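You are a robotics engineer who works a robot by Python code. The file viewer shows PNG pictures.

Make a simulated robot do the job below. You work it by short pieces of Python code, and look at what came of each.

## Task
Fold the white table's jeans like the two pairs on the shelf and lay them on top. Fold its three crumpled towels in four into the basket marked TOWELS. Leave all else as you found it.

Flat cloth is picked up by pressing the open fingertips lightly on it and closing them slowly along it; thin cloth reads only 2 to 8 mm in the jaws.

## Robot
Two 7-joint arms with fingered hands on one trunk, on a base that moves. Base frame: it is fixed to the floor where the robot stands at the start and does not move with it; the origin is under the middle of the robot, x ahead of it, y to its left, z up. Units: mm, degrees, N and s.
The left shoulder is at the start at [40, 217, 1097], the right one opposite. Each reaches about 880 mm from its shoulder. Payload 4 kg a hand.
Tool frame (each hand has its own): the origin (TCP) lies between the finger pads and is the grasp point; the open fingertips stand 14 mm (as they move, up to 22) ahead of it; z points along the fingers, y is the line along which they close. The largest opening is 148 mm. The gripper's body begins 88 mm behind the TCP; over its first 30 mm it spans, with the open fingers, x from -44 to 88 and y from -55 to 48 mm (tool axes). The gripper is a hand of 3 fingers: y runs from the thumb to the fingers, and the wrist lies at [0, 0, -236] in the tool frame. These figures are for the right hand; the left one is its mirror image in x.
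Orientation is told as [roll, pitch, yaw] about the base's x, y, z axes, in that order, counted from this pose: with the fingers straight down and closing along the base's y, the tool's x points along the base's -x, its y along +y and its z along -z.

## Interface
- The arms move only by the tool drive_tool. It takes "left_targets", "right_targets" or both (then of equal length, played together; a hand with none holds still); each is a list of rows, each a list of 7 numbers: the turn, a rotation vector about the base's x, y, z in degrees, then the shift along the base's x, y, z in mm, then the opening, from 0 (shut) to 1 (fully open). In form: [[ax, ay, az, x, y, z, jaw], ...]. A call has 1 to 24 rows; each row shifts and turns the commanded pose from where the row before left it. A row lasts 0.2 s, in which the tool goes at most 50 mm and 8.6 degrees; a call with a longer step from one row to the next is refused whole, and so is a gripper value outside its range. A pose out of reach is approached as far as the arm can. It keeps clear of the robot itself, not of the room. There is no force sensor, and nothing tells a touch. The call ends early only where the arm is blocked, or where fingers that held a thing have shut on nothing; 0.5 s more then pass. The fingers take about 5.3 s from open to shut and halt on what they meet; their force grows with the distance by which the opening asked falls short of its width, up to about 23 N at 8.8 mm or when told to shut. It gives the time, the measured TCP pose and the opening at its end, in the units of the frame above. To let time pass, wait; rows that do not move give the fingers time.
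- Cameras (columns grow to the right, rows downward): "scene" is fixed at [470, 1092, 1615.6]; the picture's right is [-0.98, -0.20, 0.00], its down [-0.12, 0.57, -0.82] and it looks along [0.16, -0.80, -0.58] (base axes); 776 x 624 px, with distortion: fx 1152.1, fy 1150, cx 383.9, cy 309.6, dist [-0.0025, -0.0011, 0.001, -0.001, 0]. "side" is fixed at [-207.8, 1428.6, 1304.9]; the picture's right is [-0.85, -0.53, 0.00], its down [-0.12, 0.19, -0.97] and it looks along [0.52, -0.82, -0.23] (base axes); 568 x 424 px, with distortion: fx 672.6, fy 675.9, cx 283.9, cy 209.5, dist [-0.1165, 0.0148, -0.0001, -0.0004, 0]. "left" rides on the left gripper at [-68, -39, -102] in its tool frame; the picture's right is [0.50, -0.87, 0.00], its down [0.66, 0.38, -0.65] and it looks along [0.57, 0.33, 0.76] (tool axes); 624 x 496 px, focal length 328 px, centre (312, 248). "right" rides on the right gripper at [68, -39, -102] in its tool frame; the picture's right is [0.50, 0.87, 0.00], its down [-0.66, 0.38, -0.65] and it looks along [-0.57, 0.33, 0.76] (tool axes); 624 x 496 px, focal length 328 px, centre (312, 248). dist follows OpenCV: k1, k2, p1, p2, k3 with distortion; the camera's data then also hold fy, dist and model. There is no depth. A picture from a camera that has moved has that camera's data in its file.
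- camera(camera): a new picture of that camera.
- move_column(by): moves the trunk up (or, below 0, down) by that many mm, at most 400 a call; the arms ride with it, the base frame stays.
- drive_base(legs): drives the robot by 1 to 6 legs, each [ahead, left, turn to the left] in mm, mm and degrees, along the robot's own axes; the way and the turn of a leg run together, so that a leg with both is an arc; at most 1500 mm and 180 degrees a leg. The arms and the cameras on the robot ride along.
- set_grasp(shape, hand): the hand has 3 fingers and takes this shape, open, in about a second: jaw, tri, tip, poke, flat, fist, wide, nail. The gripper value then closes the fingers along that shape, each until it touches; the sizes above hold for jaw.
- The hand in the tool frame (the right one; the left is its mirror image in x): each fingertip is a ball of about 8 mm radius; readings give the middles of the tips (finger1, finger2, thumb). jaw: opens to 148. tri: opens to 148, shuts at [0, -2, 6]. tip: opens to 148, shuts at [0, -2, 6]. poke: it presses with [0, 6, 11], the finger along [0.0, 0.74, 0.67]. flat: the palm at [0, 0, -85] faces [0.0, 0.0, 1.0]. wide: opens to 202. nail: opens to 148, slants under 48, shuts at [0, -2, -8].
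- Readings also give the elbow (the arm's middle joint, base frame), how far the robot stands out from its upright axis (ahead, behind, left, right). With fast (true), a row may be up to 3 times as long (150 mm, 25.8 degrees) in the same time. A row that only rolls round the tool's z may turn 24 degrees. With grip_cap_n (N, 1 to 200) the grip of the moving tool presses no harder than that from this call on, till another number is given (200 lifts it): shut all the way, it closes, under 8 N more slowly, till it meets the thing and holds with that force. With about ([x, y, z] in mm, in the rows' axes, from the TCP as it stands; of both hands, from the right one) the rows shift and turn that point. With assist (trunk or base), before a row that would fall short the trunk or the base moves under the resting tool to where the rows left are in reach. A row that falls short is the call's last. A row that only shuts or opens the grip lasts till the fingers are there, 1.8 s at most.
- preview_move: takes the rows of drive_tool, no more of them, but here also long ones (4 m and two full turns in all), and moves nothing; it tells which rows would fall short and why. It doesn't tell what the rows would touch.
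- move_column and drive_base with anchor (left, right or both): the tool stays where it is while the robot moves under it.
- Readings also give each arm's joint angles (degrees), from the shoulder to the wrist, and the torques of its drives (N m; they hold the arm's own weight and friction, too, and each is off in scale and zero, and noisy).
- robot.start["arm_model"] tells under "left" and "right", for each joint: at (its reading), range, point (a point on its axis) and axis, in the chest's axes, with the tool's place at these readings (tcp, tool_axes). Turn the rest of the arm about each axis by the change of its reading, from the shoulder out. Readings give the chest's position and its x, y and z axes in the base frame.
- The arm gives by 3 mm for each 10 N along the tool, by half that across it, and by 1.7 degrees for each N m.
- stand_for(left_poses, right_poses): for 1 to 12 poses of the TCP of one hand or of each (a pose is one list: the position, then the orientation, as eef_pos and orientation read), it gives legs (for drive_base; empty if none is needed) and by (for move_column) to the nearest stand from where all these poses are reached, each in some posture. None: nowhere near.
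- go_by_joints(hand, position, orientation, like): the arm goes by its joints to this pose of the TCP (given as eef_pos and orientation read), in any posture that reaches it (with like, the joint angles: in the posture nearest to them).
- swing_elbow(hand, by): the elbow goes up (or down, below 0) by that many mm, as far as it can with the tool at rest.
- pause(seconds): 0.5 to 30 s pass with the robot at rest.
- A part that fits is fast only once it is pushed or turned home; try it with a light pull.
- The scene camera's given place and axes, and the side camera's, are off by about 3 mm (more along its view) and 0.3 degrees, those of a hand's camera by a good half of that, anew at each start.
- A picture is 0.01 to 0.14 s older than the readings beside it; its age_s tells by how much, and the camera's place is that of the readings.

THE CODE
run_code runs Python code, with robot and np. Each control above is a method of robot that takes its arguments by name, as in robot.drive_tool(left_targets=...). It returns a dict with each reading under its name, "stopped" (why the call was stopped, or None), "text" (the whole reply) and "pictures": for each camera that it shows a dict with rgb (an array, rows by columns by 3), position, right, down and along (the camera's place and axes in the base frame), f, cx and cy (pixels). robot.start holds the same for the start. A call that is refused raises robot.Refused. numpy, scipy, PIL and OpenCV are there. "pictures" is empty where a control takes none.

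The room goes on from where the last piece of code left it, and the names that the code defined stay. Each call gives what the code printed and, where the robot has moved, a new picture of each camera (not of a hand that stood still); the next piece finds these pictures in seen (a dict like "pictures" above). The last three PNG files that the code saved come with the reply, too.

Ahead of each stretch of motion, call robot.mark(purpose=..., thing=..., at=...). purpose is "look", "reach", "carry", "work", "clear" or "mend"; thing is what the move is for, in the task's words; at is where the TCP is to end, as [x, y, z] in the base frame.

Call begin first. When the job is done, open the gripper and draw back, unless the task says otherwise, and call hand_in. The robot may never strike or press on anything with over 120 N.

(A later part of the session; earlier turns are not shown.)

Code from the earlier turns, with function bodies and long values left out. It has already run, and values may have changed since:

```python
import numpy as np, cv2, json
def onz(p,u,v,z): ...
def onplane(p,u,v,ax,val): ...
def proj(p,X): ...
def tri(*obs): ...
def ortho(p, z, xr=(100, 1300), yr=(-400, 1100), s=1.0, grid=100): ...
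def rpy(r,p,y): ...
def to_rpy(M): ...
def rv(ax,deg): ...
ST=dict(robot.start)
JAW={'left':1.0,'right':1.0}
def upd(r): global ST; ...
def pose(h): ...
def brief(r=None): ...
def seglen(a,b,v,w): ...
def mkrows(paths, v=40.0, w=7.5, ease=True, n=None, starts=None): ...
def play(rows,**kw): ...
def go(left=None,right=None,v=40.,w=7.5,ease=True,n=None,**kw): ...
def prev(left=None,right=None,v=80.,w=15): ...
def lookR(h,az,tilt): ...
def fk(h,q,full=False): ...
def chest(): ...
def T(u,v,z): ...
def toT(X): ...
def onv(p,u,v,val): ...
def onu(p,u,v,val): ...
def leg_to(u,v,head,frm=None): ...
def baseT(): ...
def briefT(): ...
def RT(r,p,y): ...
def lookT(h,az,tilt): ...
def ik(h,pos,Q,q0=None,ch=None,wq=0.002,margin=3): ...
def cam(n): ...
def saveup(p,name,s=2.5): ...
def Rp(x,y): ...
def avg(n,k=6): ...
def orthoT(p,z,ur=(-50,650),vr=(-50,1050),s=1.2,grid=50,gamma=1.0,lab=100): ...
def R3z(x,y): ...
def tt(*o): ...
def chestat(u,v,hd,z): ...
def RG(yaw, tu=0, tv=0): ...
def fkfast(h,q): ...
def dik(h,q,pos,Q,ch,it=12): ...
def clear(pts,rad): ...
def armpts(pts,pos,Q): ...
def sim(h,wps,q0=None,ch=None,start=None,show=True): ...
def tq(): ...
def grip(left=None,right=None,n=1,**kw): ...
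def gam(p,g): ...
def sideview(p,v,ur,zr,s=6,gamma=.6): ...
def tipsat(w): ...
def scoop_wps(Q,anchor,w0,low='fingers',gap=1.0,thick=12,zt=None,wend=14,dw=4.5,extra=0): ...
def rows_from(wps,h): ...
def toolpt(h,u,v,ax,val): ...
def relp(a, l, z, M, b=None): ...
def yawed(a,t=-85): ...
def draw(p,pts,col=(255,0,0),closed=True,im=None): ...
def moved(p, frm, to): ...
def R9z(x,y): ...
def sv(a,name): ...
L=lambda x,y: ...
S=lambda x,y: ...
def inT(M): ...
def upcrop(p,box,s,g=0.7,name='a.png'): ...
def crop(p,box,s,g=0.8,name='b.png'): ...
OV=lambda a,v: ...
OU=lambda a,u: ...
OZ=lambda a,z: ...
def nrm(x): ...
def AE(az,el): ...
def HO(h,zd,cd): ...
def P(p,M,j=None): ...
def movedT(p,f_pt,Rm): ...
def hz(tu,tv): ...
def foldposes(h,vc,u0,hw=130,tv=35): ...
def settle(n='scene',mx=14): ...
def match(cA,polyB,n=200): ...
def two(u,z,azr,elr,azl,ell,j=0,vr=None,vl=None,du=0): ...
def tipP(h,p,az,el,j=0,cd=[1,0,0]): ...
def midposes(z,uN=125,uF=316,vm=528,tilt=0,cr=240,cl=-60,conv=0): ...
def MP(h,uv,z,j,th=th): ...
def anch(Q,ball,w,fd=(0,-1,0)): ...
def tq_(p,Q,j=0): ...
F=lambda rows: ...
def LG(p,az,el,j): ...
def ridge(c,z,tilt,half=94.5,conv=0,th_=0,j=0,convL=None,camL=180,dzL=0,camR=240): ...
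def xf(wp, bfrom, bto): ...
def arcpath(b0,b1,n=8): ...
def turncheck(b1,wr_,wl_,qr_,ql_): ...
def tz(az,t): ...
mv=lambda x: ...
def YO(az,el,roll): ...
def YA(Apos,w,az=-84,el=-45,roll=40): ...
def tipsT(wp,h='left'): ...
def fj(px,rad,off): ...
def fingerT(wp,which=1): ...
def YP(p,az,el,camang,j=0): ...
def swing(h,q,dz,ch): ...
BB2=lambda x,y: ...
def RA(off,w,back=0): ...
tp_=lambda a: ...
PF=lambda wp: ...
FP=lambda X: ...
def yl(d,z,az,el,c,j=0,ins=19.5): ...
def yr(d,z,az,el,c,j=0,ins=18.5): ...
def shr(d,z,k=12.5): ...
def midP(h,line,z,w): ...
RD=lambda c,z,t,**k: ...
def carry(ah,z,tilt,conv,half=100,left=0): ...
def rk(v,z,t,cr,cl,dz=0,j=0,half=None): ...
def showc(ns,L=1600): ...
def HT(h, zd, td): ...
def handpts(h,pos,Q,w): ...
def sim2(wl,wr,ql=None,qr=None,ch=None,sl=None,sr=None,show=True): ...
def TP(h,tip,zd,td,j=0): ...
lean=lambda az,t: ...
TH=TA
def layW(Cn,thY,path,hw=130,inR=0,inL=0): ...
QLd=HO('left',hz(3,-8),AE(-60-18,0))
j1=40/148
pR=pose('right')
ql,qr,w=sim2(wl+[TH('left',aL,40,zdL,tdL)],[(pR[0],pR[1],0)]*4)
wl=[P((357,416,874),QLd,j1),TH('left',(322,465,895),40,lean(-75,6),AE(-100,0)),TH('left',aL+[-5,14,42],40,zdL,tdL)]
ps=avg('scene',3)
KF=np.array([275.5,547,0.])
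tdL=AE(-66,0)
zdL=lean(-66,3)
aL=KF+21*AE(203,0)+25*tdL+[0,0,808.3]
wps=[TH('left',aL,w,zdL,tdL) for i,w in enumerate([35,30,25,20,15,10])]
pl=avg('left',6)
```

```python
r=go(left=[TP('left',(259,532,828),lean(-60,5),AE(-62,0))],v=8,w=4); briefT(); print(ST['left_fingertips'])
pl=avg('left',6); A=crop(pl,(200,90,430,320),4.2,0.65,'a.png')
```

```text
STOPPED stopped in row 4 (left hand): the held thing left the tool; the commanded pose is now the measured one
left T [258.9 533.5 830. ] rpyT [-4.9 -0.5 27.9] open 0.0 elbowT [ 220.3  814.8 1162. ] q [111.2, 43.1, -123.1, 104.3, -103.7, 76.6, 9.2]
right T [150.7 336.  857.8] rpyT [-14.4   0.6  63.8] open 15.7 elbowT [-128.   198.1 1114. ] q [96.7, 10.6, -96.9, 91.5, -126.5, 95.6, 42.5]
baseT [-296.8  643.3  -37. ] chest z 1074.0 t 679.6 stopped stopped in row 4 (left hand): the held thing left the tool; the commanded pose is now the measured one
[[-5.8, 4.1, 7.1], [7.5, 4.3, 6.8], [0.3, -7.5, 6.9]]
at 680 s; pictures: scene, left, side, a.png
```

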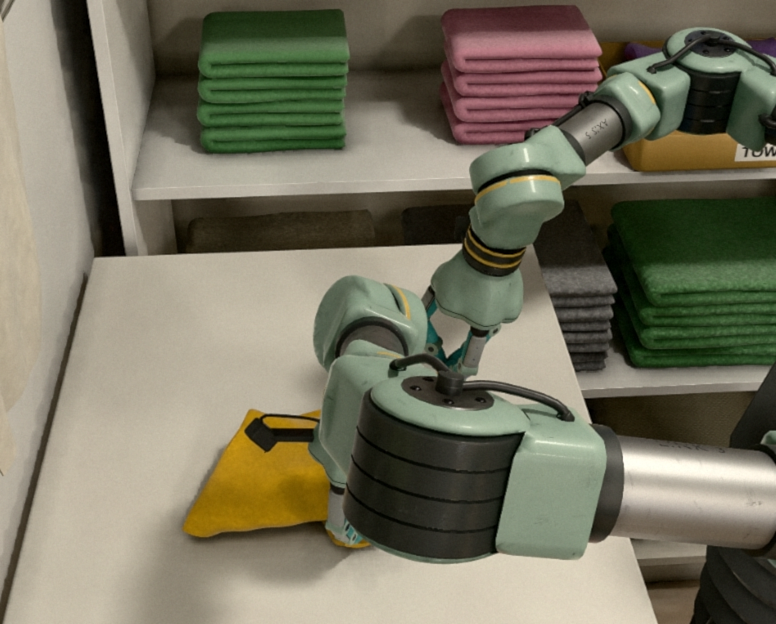

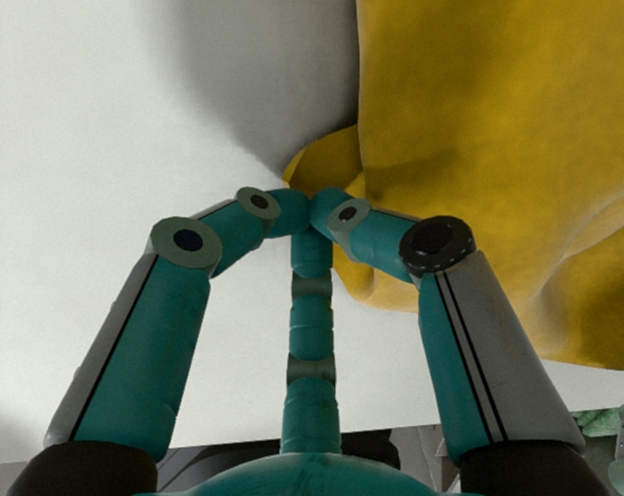

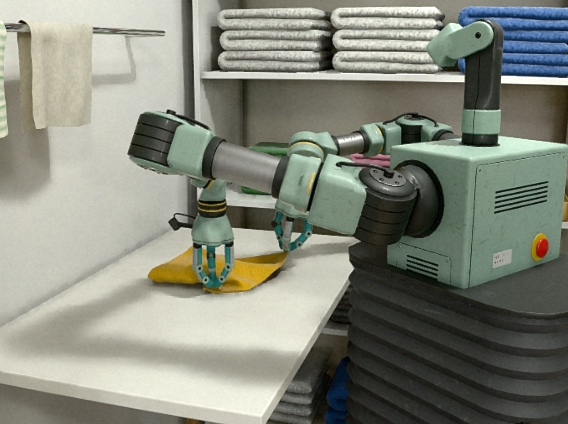

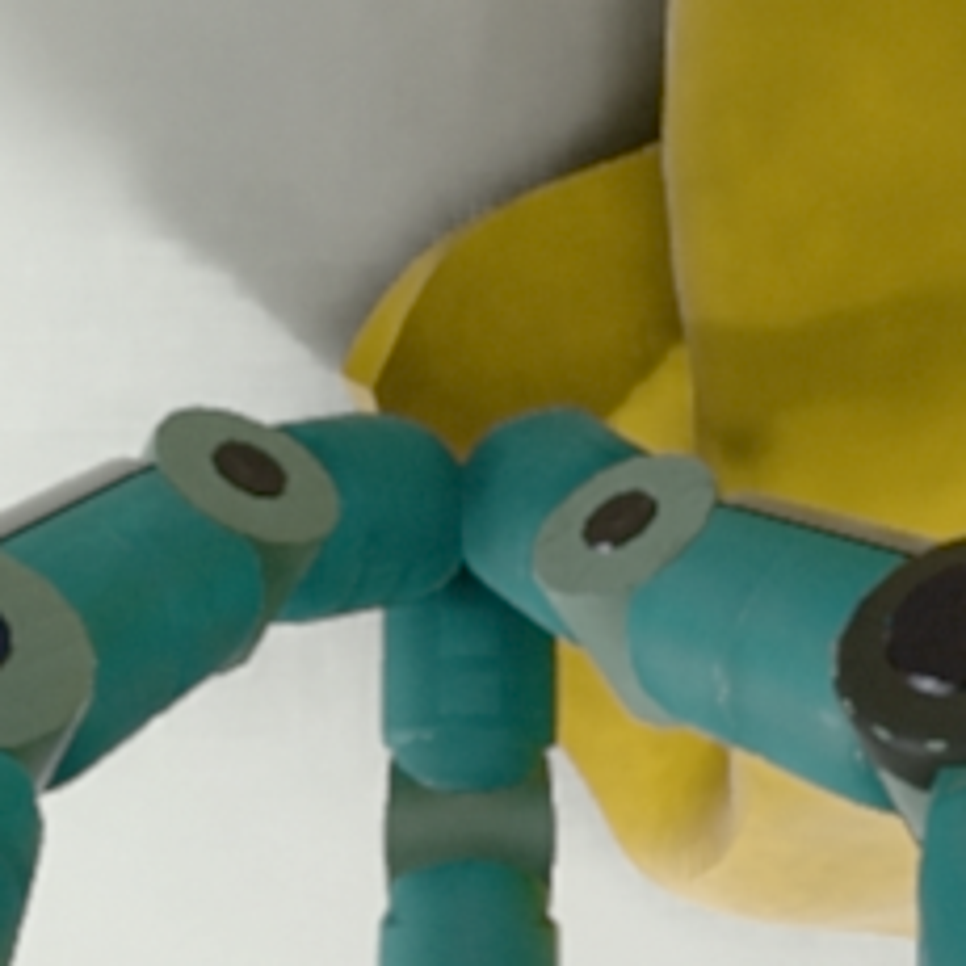

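```python
plA=pl; AA=A
r=go(left=[TH('left',(263,524,829),44,lean(-66,4),AE(-66,0))],v=2,w=2,n=6); briefT()
pl=avg('left',8); A=crop(pl,(200,90,430,320),4.2,0.65,'a.png')
pd=avg('side',8); B=crop(pd,(180,255,270,305),11,0.8,'b.png')
ps=avg('scene',5); C=crop(ps,(300,490,400,570),9,0.8,'c.png')
```

```text
left T [250.3 551.5 832.6] rpyT [-4.  -0.1 24.1] open 43.5 elbowT [ 218.5  830.8 1164. ] q [112.6, 45.5, -123.9, 107.4, -103.6, 77.4, 5.3]
right T [150.7 336.2 857.8] rpyT [-14.4   0.6  63.8] open 15.7 elbowT [-128.   198.1 1114. ] q [96.7, 10.6, -96.9, 91.5, -126.5, 95.6, 42.5]
baseT [-296.8  643.3  -37. ] chest z 1074.0 t 682.4 stopped None
at 682 s; pictures: scene, left, side, a.png, b.png, c.png
```

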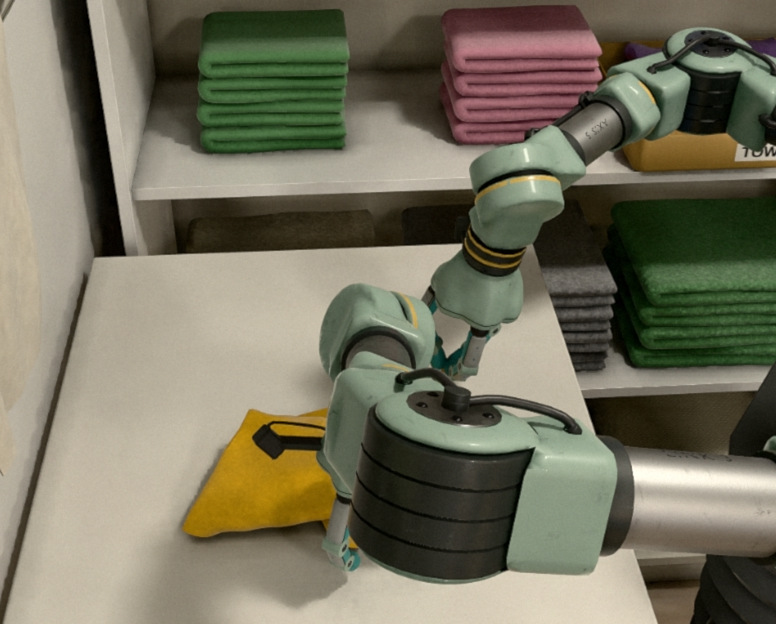

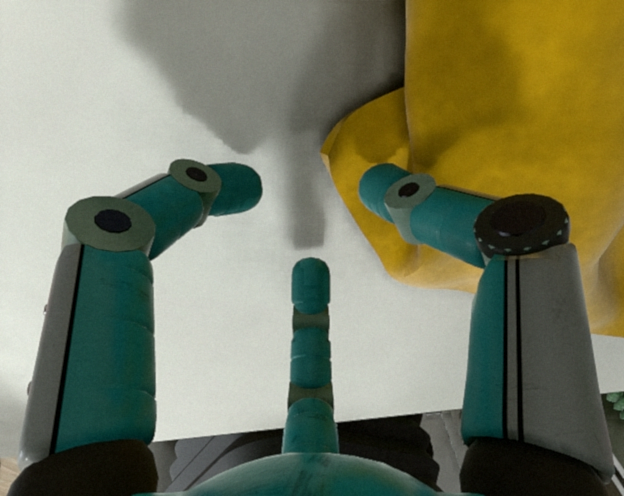

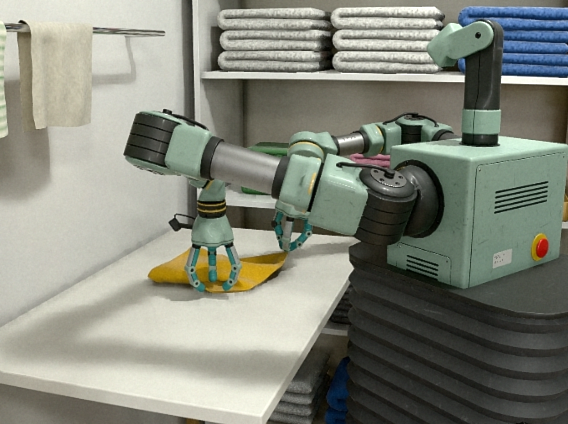

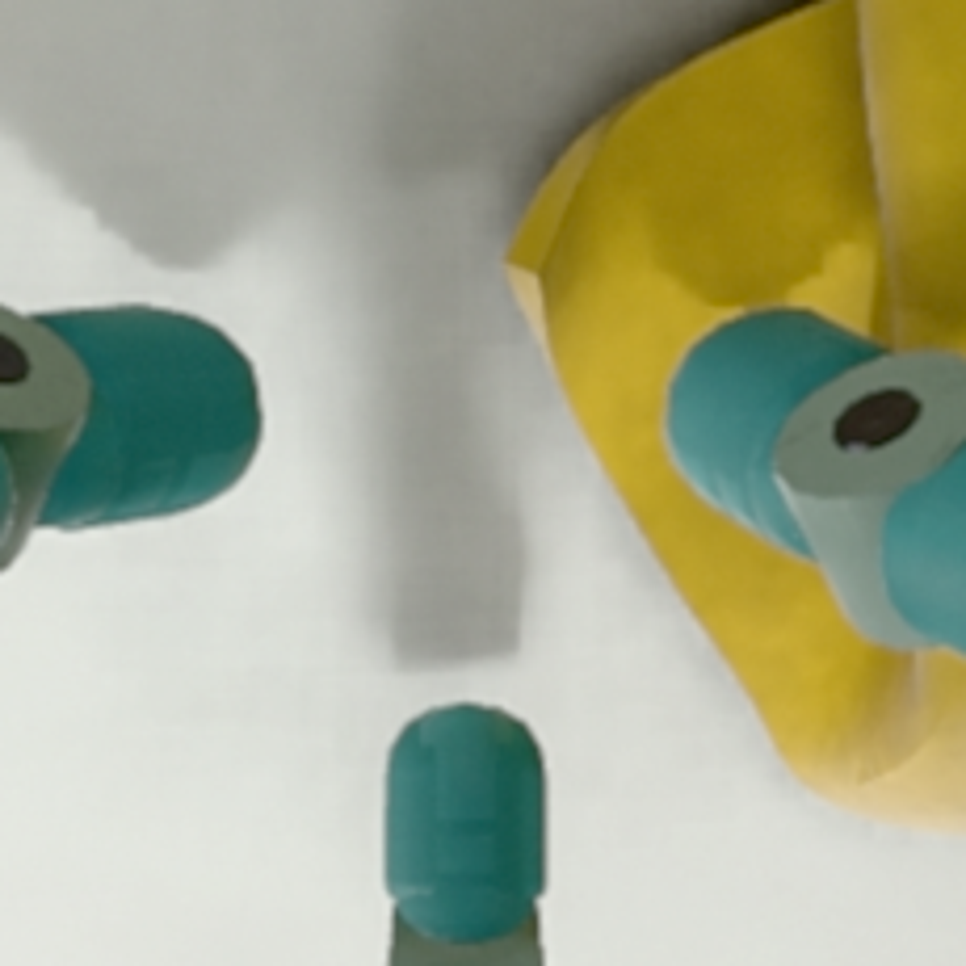

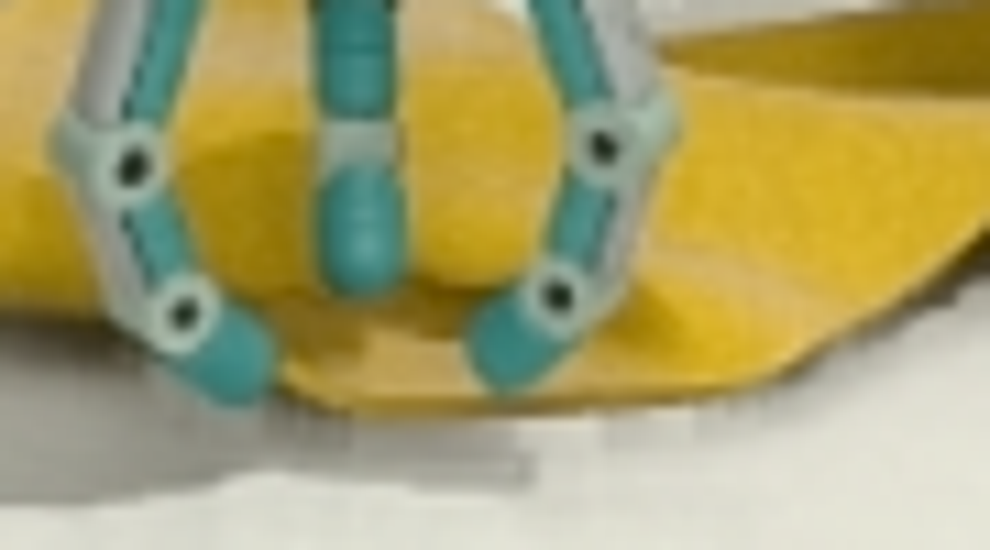

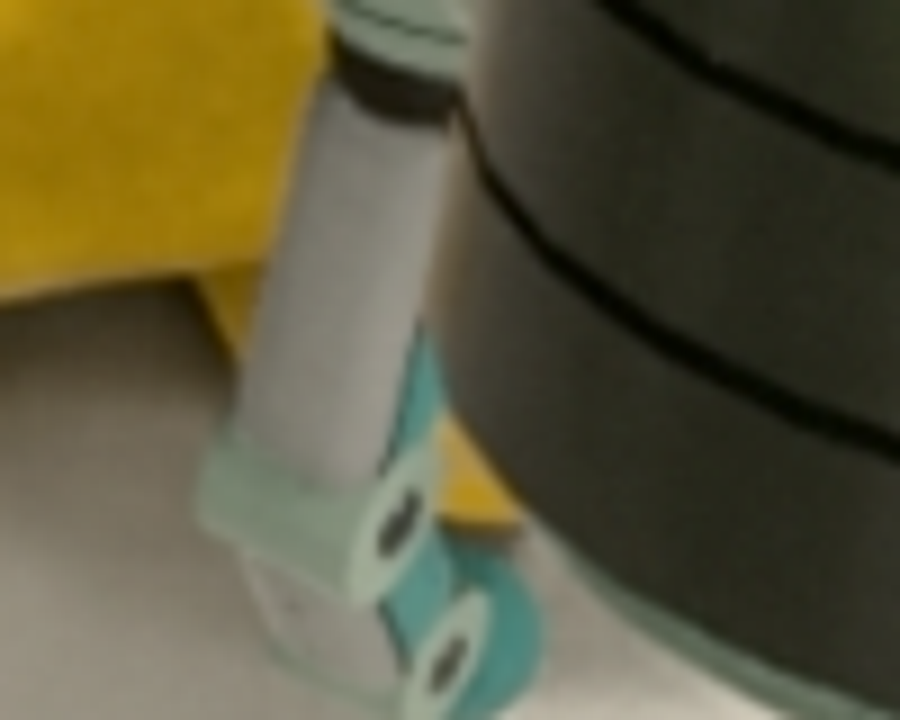

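```python
print('tip',tt(AA(343,377),A(505,262)),tt(AA(375,388),A(541,274)),'bevel',tt(AA(442,243),A(603,120)))
sv(orthoT(pl,803,(190,320),(470,600),7.5,25,gamma=0.7,lab=25),'a.png')
print(toT(pl['position']))
```

```text
tip (array([271.3, 545.6, 809.2]), [0.3, 0.3]) (array([270.5, 542.5, 810.5]), [0.1, 0.1]) bevel (array([281.4, 534.8, 801.8]), [0.1, 0.1])
[325.8 551.2 937.4]
at 682 s; pictures: a.png
```

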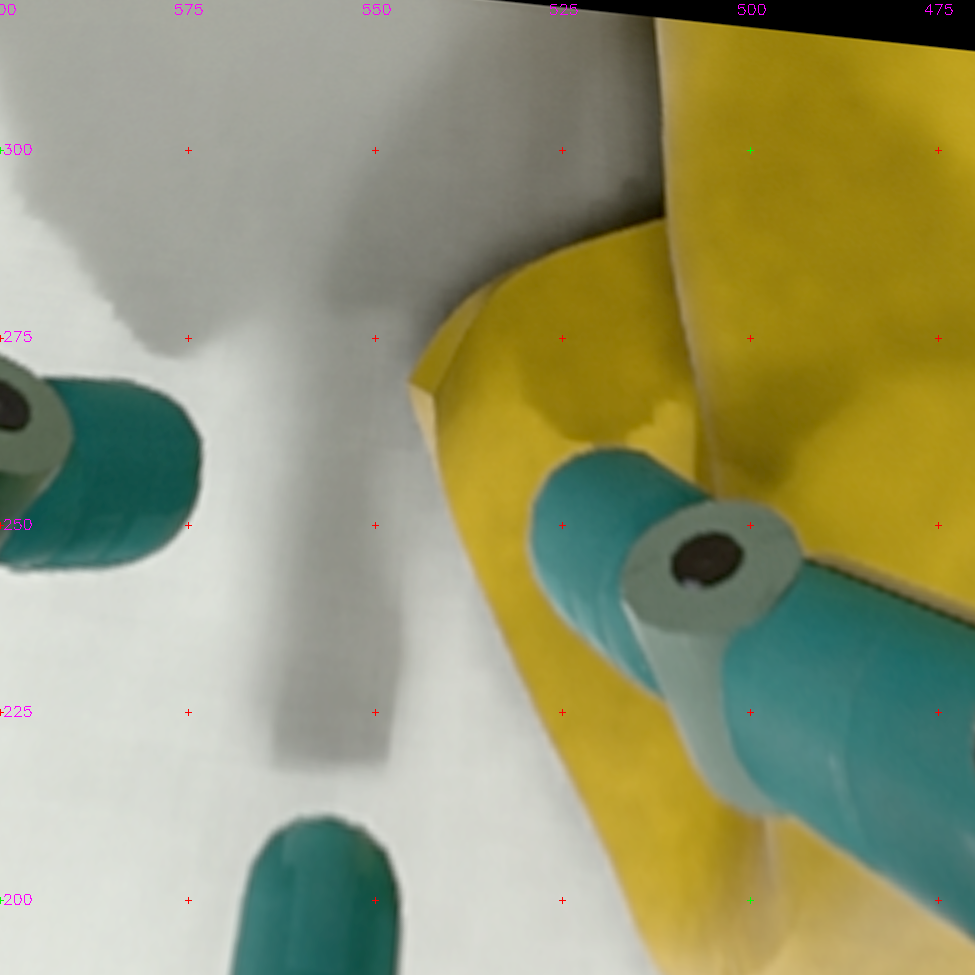

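```python
tipK=np.array([271,545,0.]); aL=tipK+30*AE(248,0)+[0,0,809.3]; tdL=AE(-82,0); print(aL)
r=go(left=[TH('left',aL+[2,5,8],44,lean(-82,4),tdL),TH('left',aL,44,lean(-82,3.5),tdL)],v=7,w=5); print(ST['left_fingertips'])
wps=[TH('left',aL,w,lean(-82,t),tdL) for w,t in [(39,3.8),(34,4.2),(29,4.6),(24,5.2),(19,6)]]
upd(robot.drive_tool(left_targets=F(rows_from(wps,'left')))); JAW['left']=wps[-1][2]
briefT(); print(ST['left_fingertips'])
pl=avg('left',6); A=crop(pl,(200,110,430,320),4.5,0.65,'a.png')
```

```text
[259.8 517.2 809.3]
[[-26.0, 16.7, 6.3], [25.3, 16.2, 6.3], [-0.8, -28.8, 6.4]]
left T [256.3 535.5 814.1] rpyT [-6.1  0.   7.9] open 13.8 elbowT [ 222.1  821.5 1150. ] q [109.0, 44.5, -123.0, 104.0, -102.5, 73.2, -11.3]
right T [150.3 336.5 858.1] rpyT [-14.4   0.6  63.8] open 15.7 elbowT [-127.   197.8 1114. ] q [96.7, 10.5, -96.9, 91.4, -126.5, 95.6, 42.4]
baseT [-296.8  643.3  -37. ] chest z 1074.1 t 685.7 stopped None
[[-6.6, 5.5, 1.9], [5.1, 3.2, 0.9], [0.0, -9.5, 3.6]]
at 686 s; pictures: scene, left, side, a.png
```

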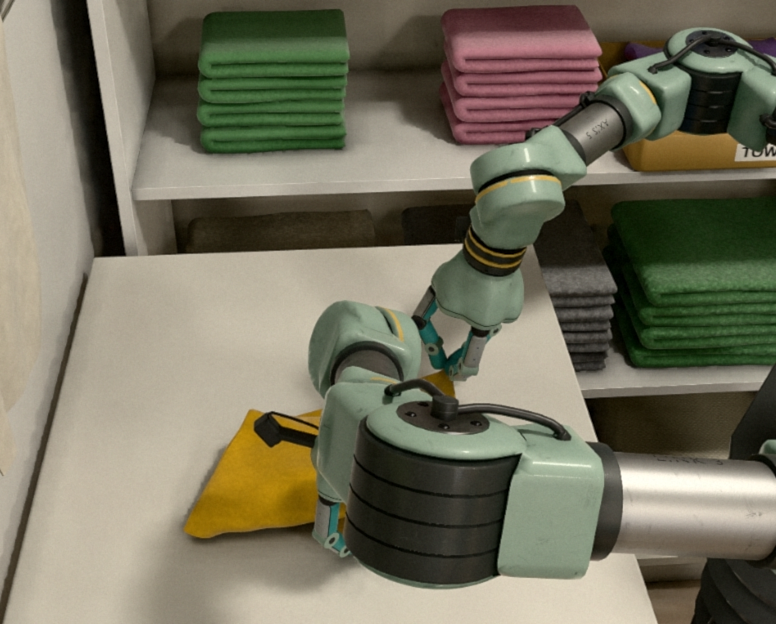

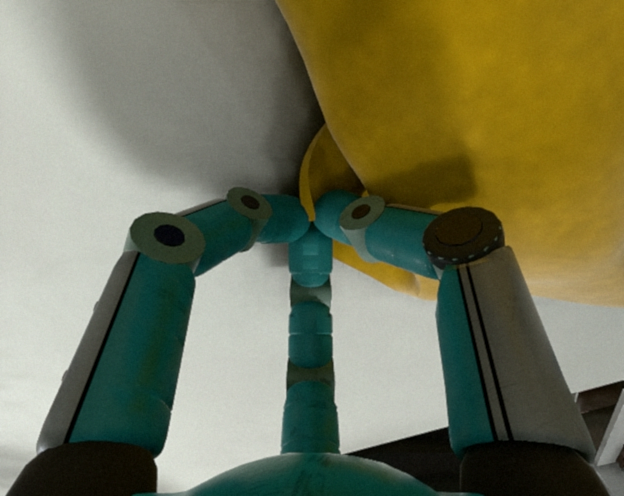

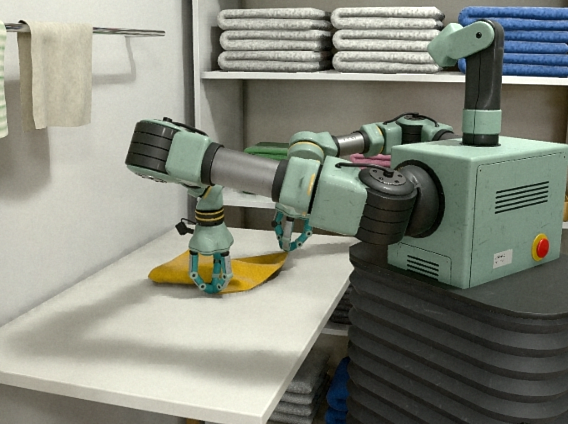

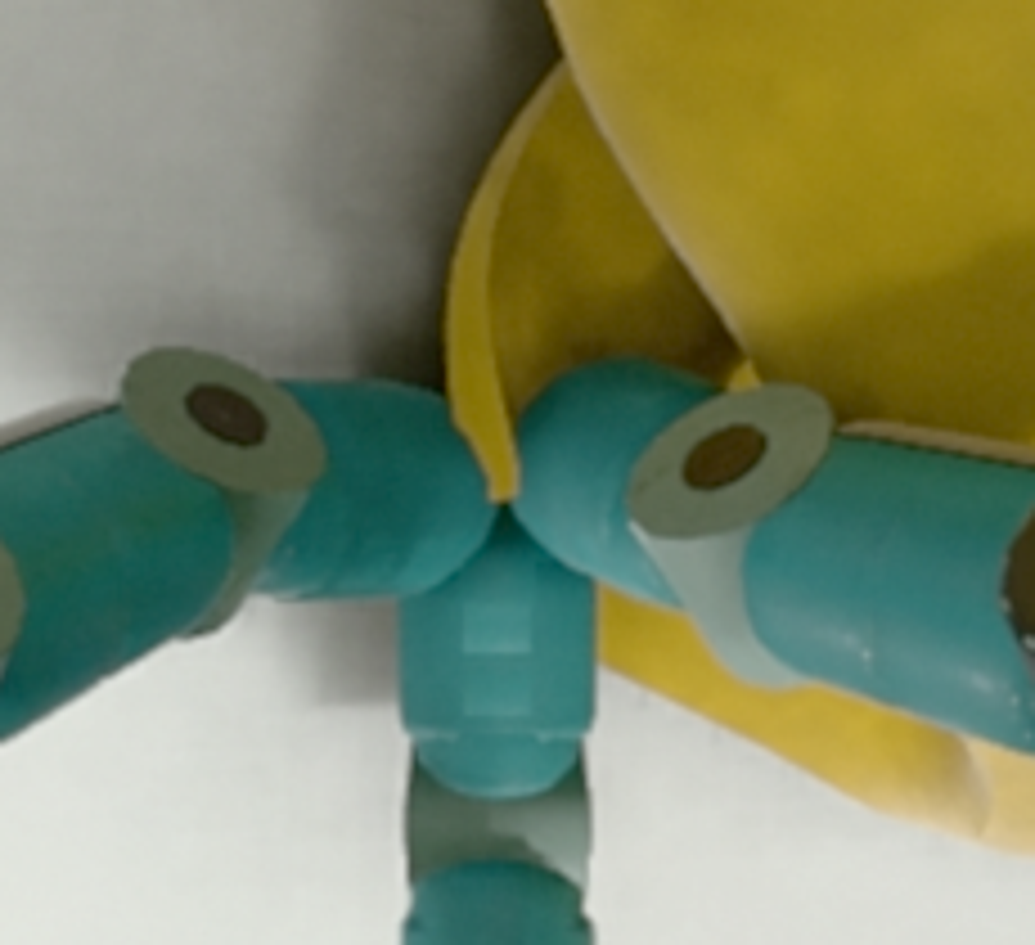

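```python
grip(left=0.0,n=1); print(ST['left_opening'],ST['left_fingertips'])
r=go(left=[TP('left',(254,541,840),lean(-70,7),AE(-74,0))],v=8,w=4); briefT(); print(ST['left_fingertips'])
pl=avg('left',6); A=crop(pl,(200,110,430,320),4.5,0.65,'a.png')
```

```text
11.8 [[-7.2, 5.2, 2.8], [3.9, 3.3, 0.5], [-0.6, -7.5, 2.3]]
left T [253.8 542.4 843.8] rpyT [-7.  -0.4 15.9] open 9.6 elbowT [ 217.2  837.4 1165. ] q [112.9, 46.5, -122.2, 107.4, -103.6, 76.3, -2.8]
right T [150.7 336.1 857.8] rpyT [-14.4   0.6  63.8] open 15.7 elbowT [-128.   198.1 1114. ] q [96.7, 10.6, -96.9, 91.5, -126.5, 95.6, 42.5]
baseT [-296.8  643.3  -37. ] chest z 1074.0 t 688.3 stopped None
[[-10.1, -0.3, 3.6], [-1.7, 3.0, -1.4], [-0.5, -7.1, 3.3]]
at 688 s; pictures: scene, left, side, a.png
```

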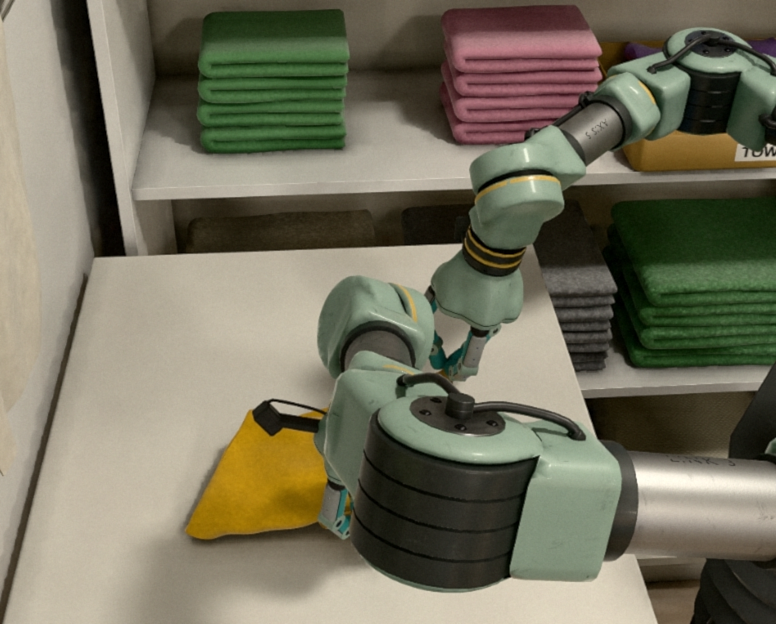

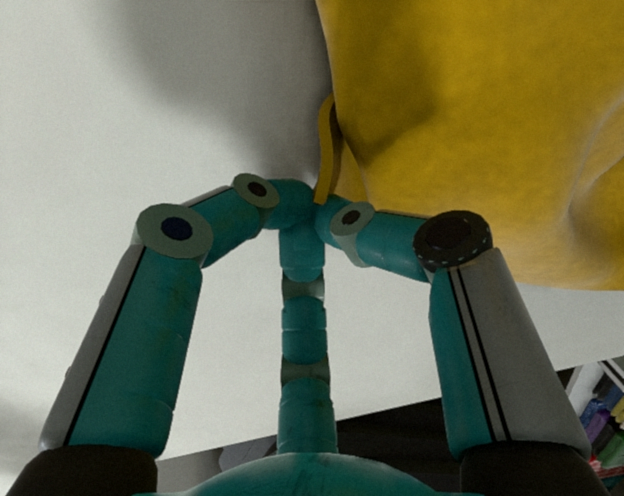

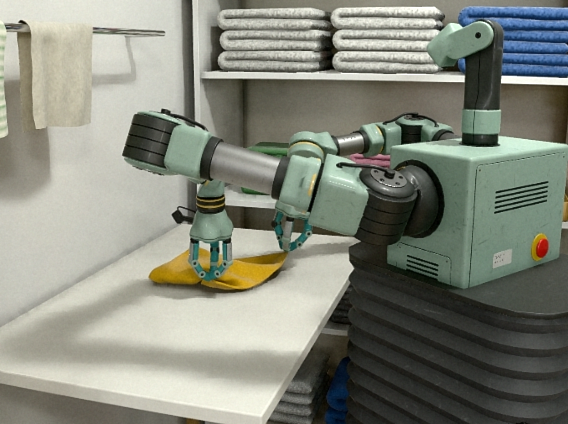

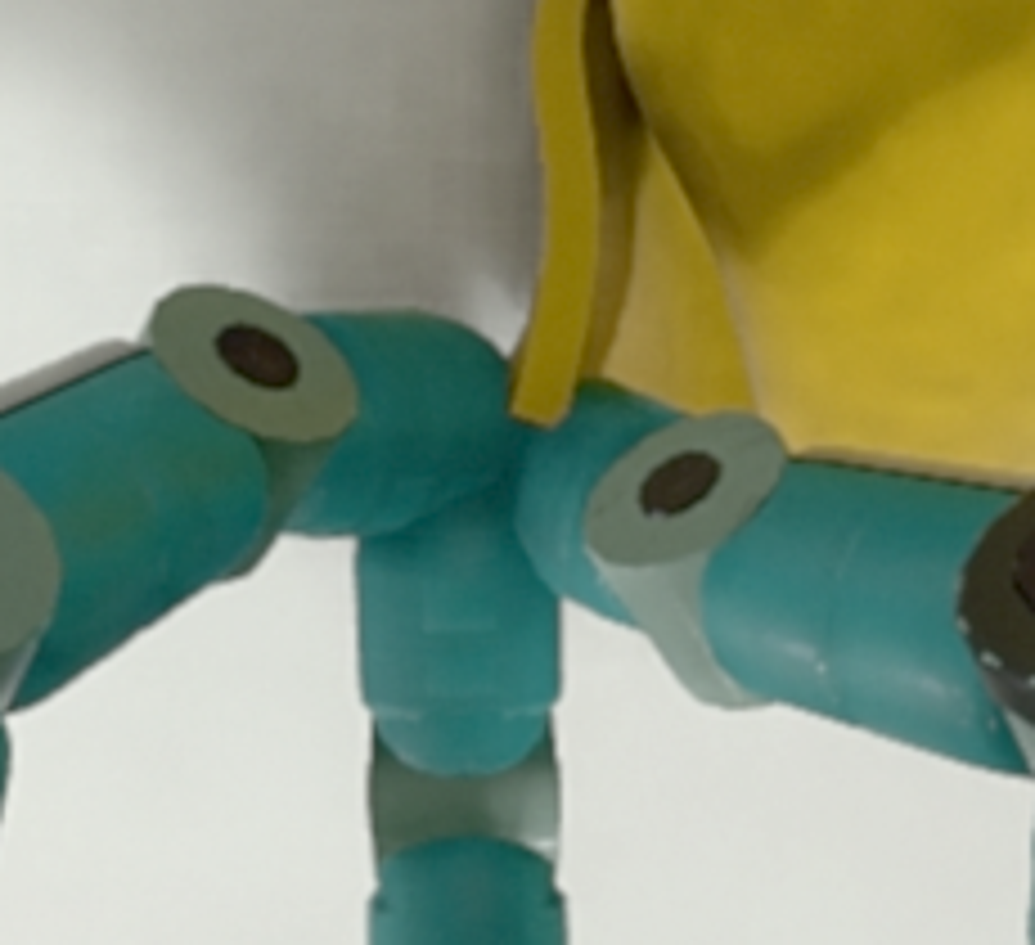

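```python
pL=pose('left'); Kt=toT(pL[0]+pL[1]@np.array([-9,-8,1.])); B0=toT(pL[0]+pL[1]@np.array([-9,2,5.])); print(Kt,B0)
def FA(h,ball,w,zd,td):
    Q=HT(h,zd,td); r_=8+max(w,0)/2; s=-1 if h=='left' else 1
    return (T(*ball)-Q@np.array([s*0.866*r_,0.5*r_,6.]),Q,max(w,0)/148)
no=AE(76,0); al=AE(-14,0)
st=[(0,-2,0,6,-77),(1,-4,0,12,-82),(2,-6,1,17,-88),(4,-8,1,22,-94),(7,-11,1,24,-100),(10,-13,1,24,-104),(11,-14,1,24,-104)]
wps=[FA('left',B0+a*al+o*no+[0,0,dz],w,lean(az,6),AE(az,0)) for a,dz,o,w,az in st]
wps=[(p,Q,24/148) for p,Q,_ in wps]
# first two rows: hold height while the fingers start to open
wps=[(pL[0]+[0,0,0.2],pL[1],24/148),(pL[0],pL[1],24/148)]+wps
upd(robot.drive_tool(left_targets=F(rows_from(wps,'left')))); JAW['left']=24/148
briefT(); print(ST['left_fingertips'])
pl=avg('left',6); A=crop(pl,(200,110,430,320),4.5,0.65,'a.png')
```

```text
[264.7 537.1 843.8] [262.2 546.2 838.7]
left T [254.4 540.  832. ] rpyT [ -5.8   0.2 -13.8] open 25.3 elbowT [ 219.3  826.4 1161. ] q [111.6, 44.9, -123.6, 103.1, -98.1, 75.4, -37.1]
right T [150.8 336.1 857.7] rpyT [-14.3   0.6  63.8] open 15.7 elbowT [-128.   198.1 1114. ] q [96.7, 10.6, -96.9, 91.5, -126.5, 95.6, 42.5]
baseT [-296.8  643.3  -37. ] chest z 1074.3 t 691.3 stopped None
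[[-18.0, 9.8, 6.8], [16.2, 9.8, 5.3], [0.1, -20.2, 6.4]]
at 691 s; pictures: scene, left, side, a.png
```

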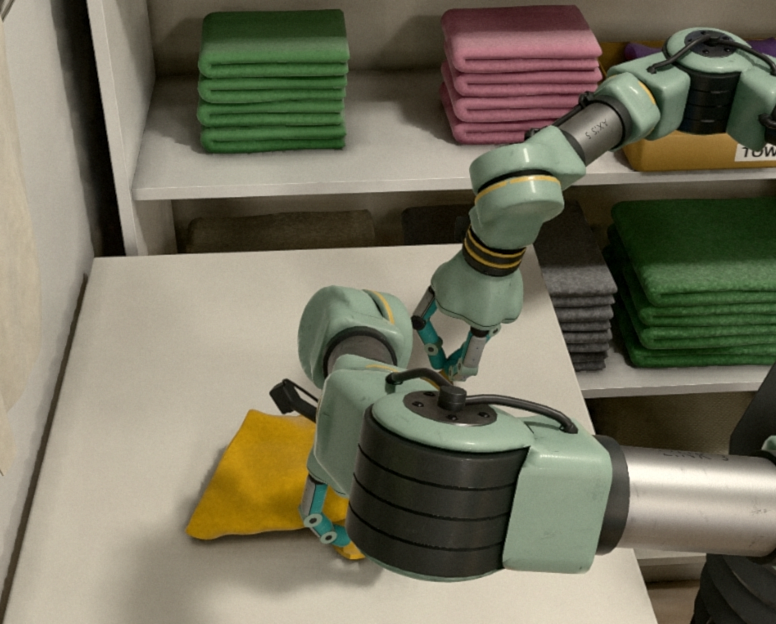

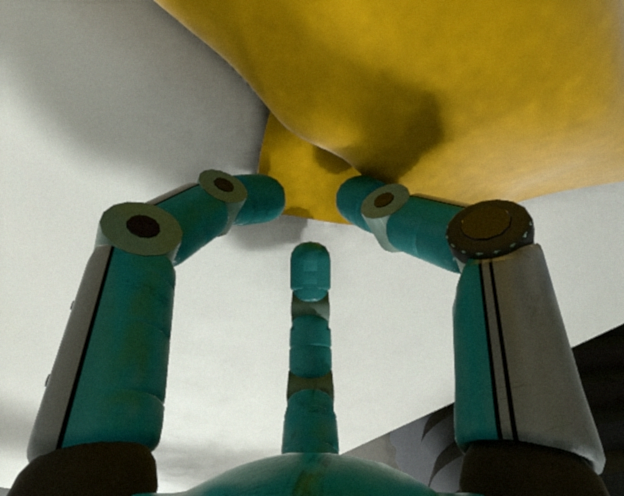

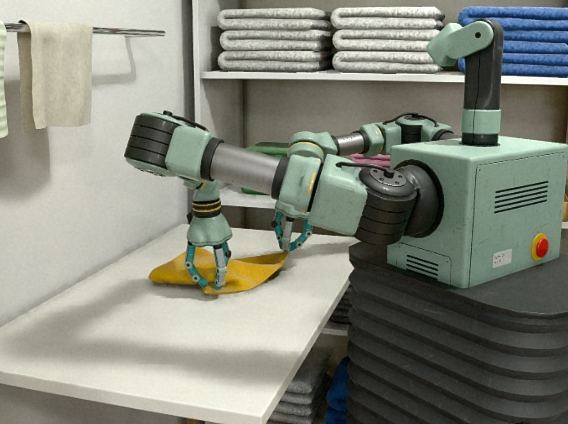

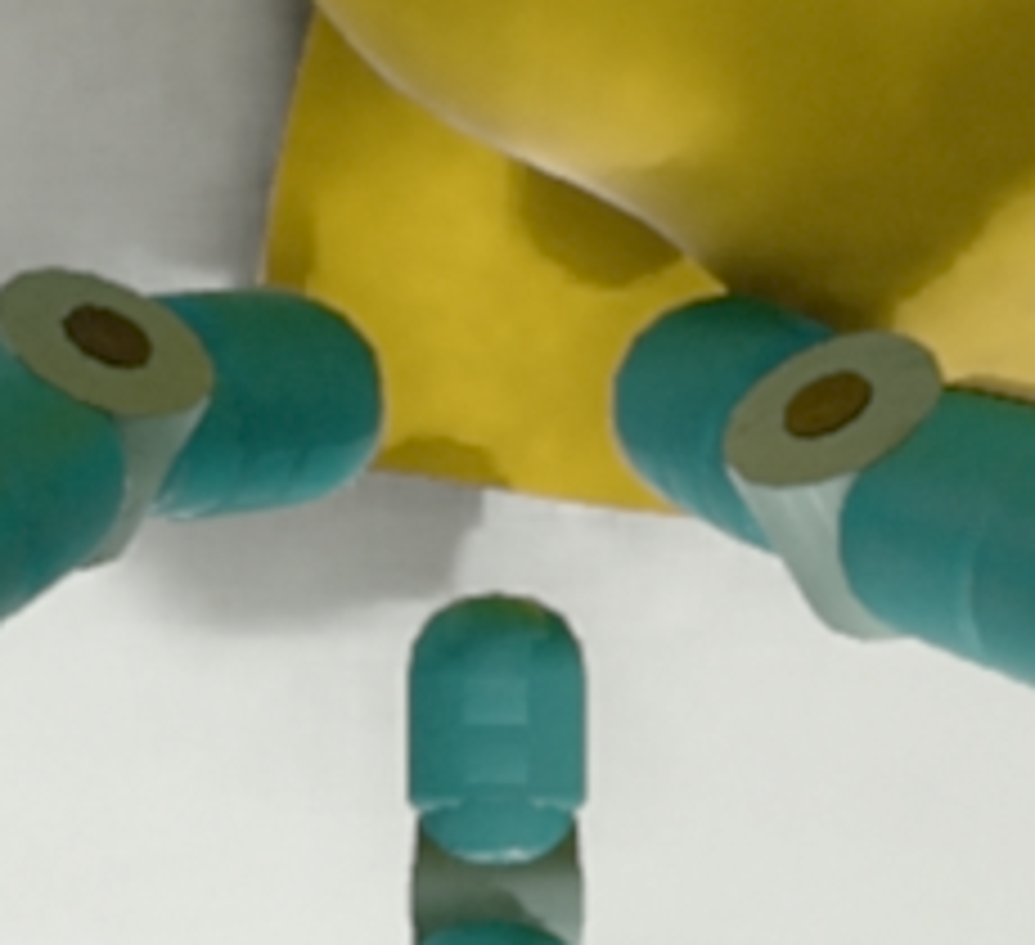

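```python
sv(orthoT(pl,803,(170,330),(450,610),6,25,gamma=0.7,lab=25),'a.png'); print(toT(pl['position']))
pr=avg('right',8); B=crop(pr,(130,140,400,400),3.8,0.65,'b.png')
pd=avg('side',8); C=crop(pd,(140,235,300,305),6.4,0.8,'c.png')
```

```text
[314.7 497.1 937.4]
at 691 s; pictures: a.png, b.png, c.png
```

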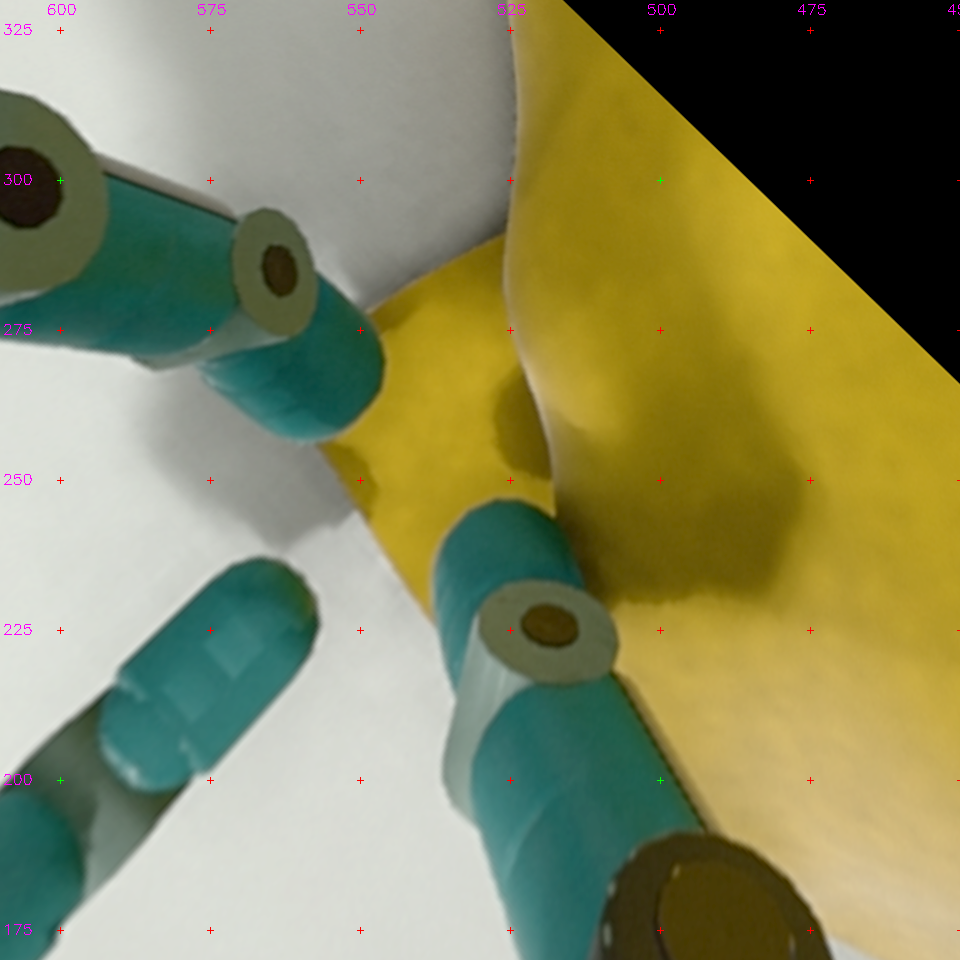

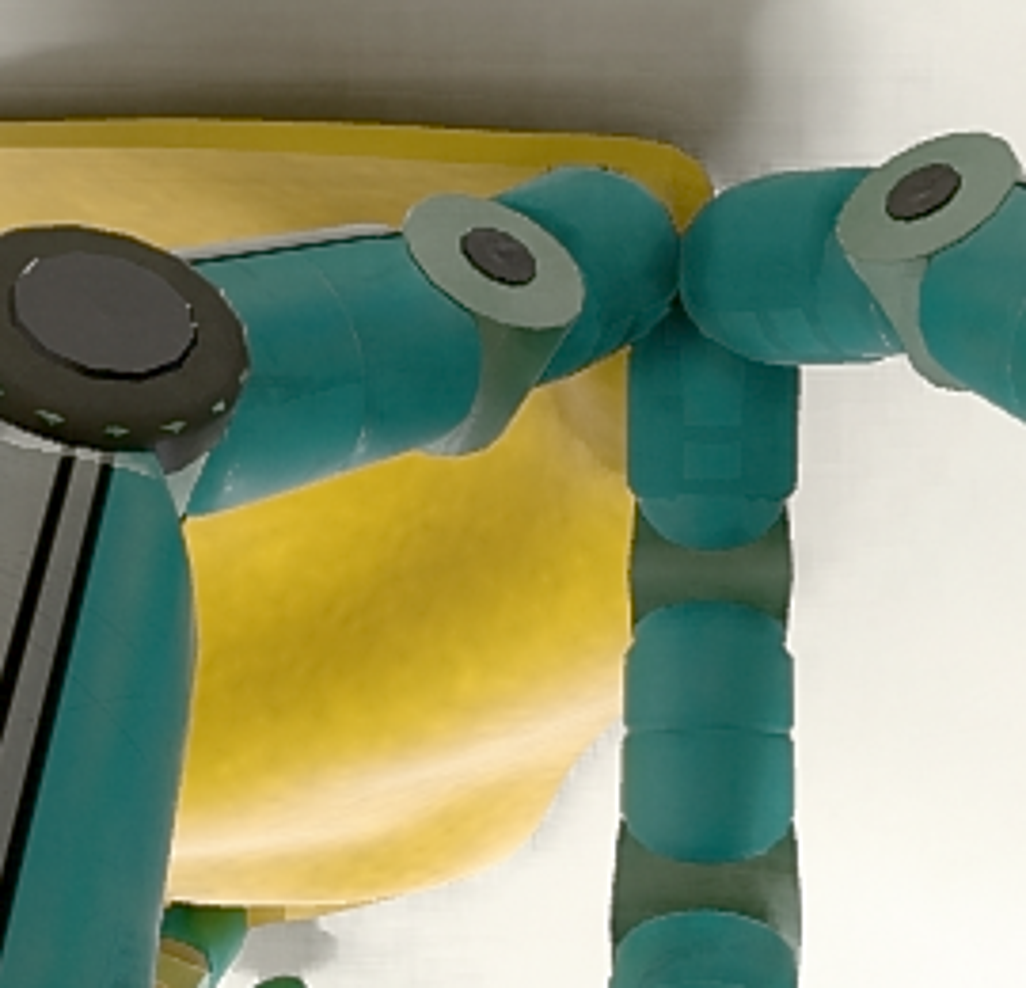

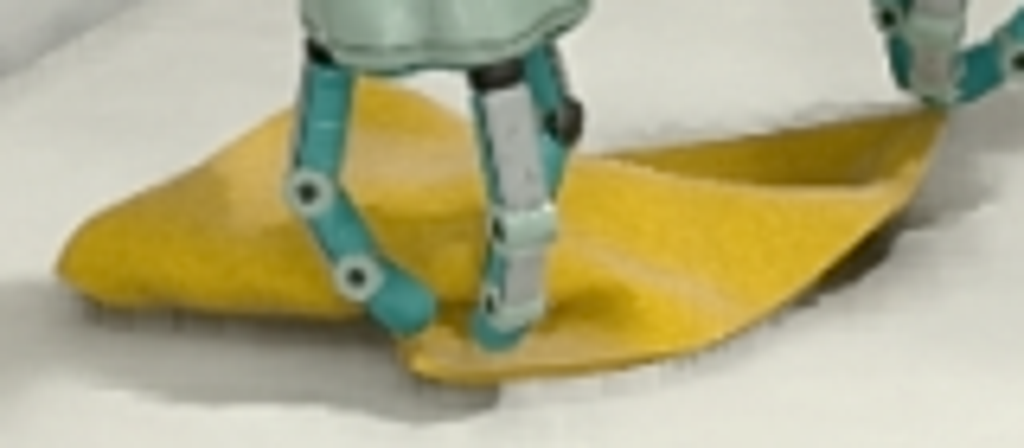

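```python
tipK=np.array([268,565,0.]); aL=tipK+38*AE(257,0)+[0,0,809.3]; tdL=AE(-73,0); print(aL)
plA=pl
r=go(left=[TH('left',aL+[1,4,16],48,lean(-73,3.5),tdL)],v=6,w=6); briefT()
pl=avg('left',6); A=crop(pl,(200,90,430,320),4.2,0.65,'a.png')
sv(orthoT(pl,803,(200,330),(490,620),7,25,gamma=0.7,lab=25),'b.png'); print(toT(pl['position']))
pd=avg('side',8); C=crop(pd,(180,255,270,305),11,0.8,'c.png')
```

```text
[259.5 528.  809.3]
left T [250.8 562.7 829.2] rpyT [-3.8 -0.4 16.8] open 48.6 elbowT [ 217.   840.6 1164. ] q [113.1, 46.9, -125.1, 108.3, -103.6, 76.8, -2.5]
right T [150.7 335.9 857.7] rpyT [-14.3   0.6  63.8] open 15.7 elbowT [-128.   198.1 1114. ] q [96.7, 10.6, -96.9, 91.5, -126.5, 95.6, 42.5]
baseT [-296.8  643.3  -37. ] chest z 1074.3 t 693.2 stopped None
[325.2 552.2 934.3]
at 693 s; pictures: scene, left, side, a.png, b.png, c.png
```

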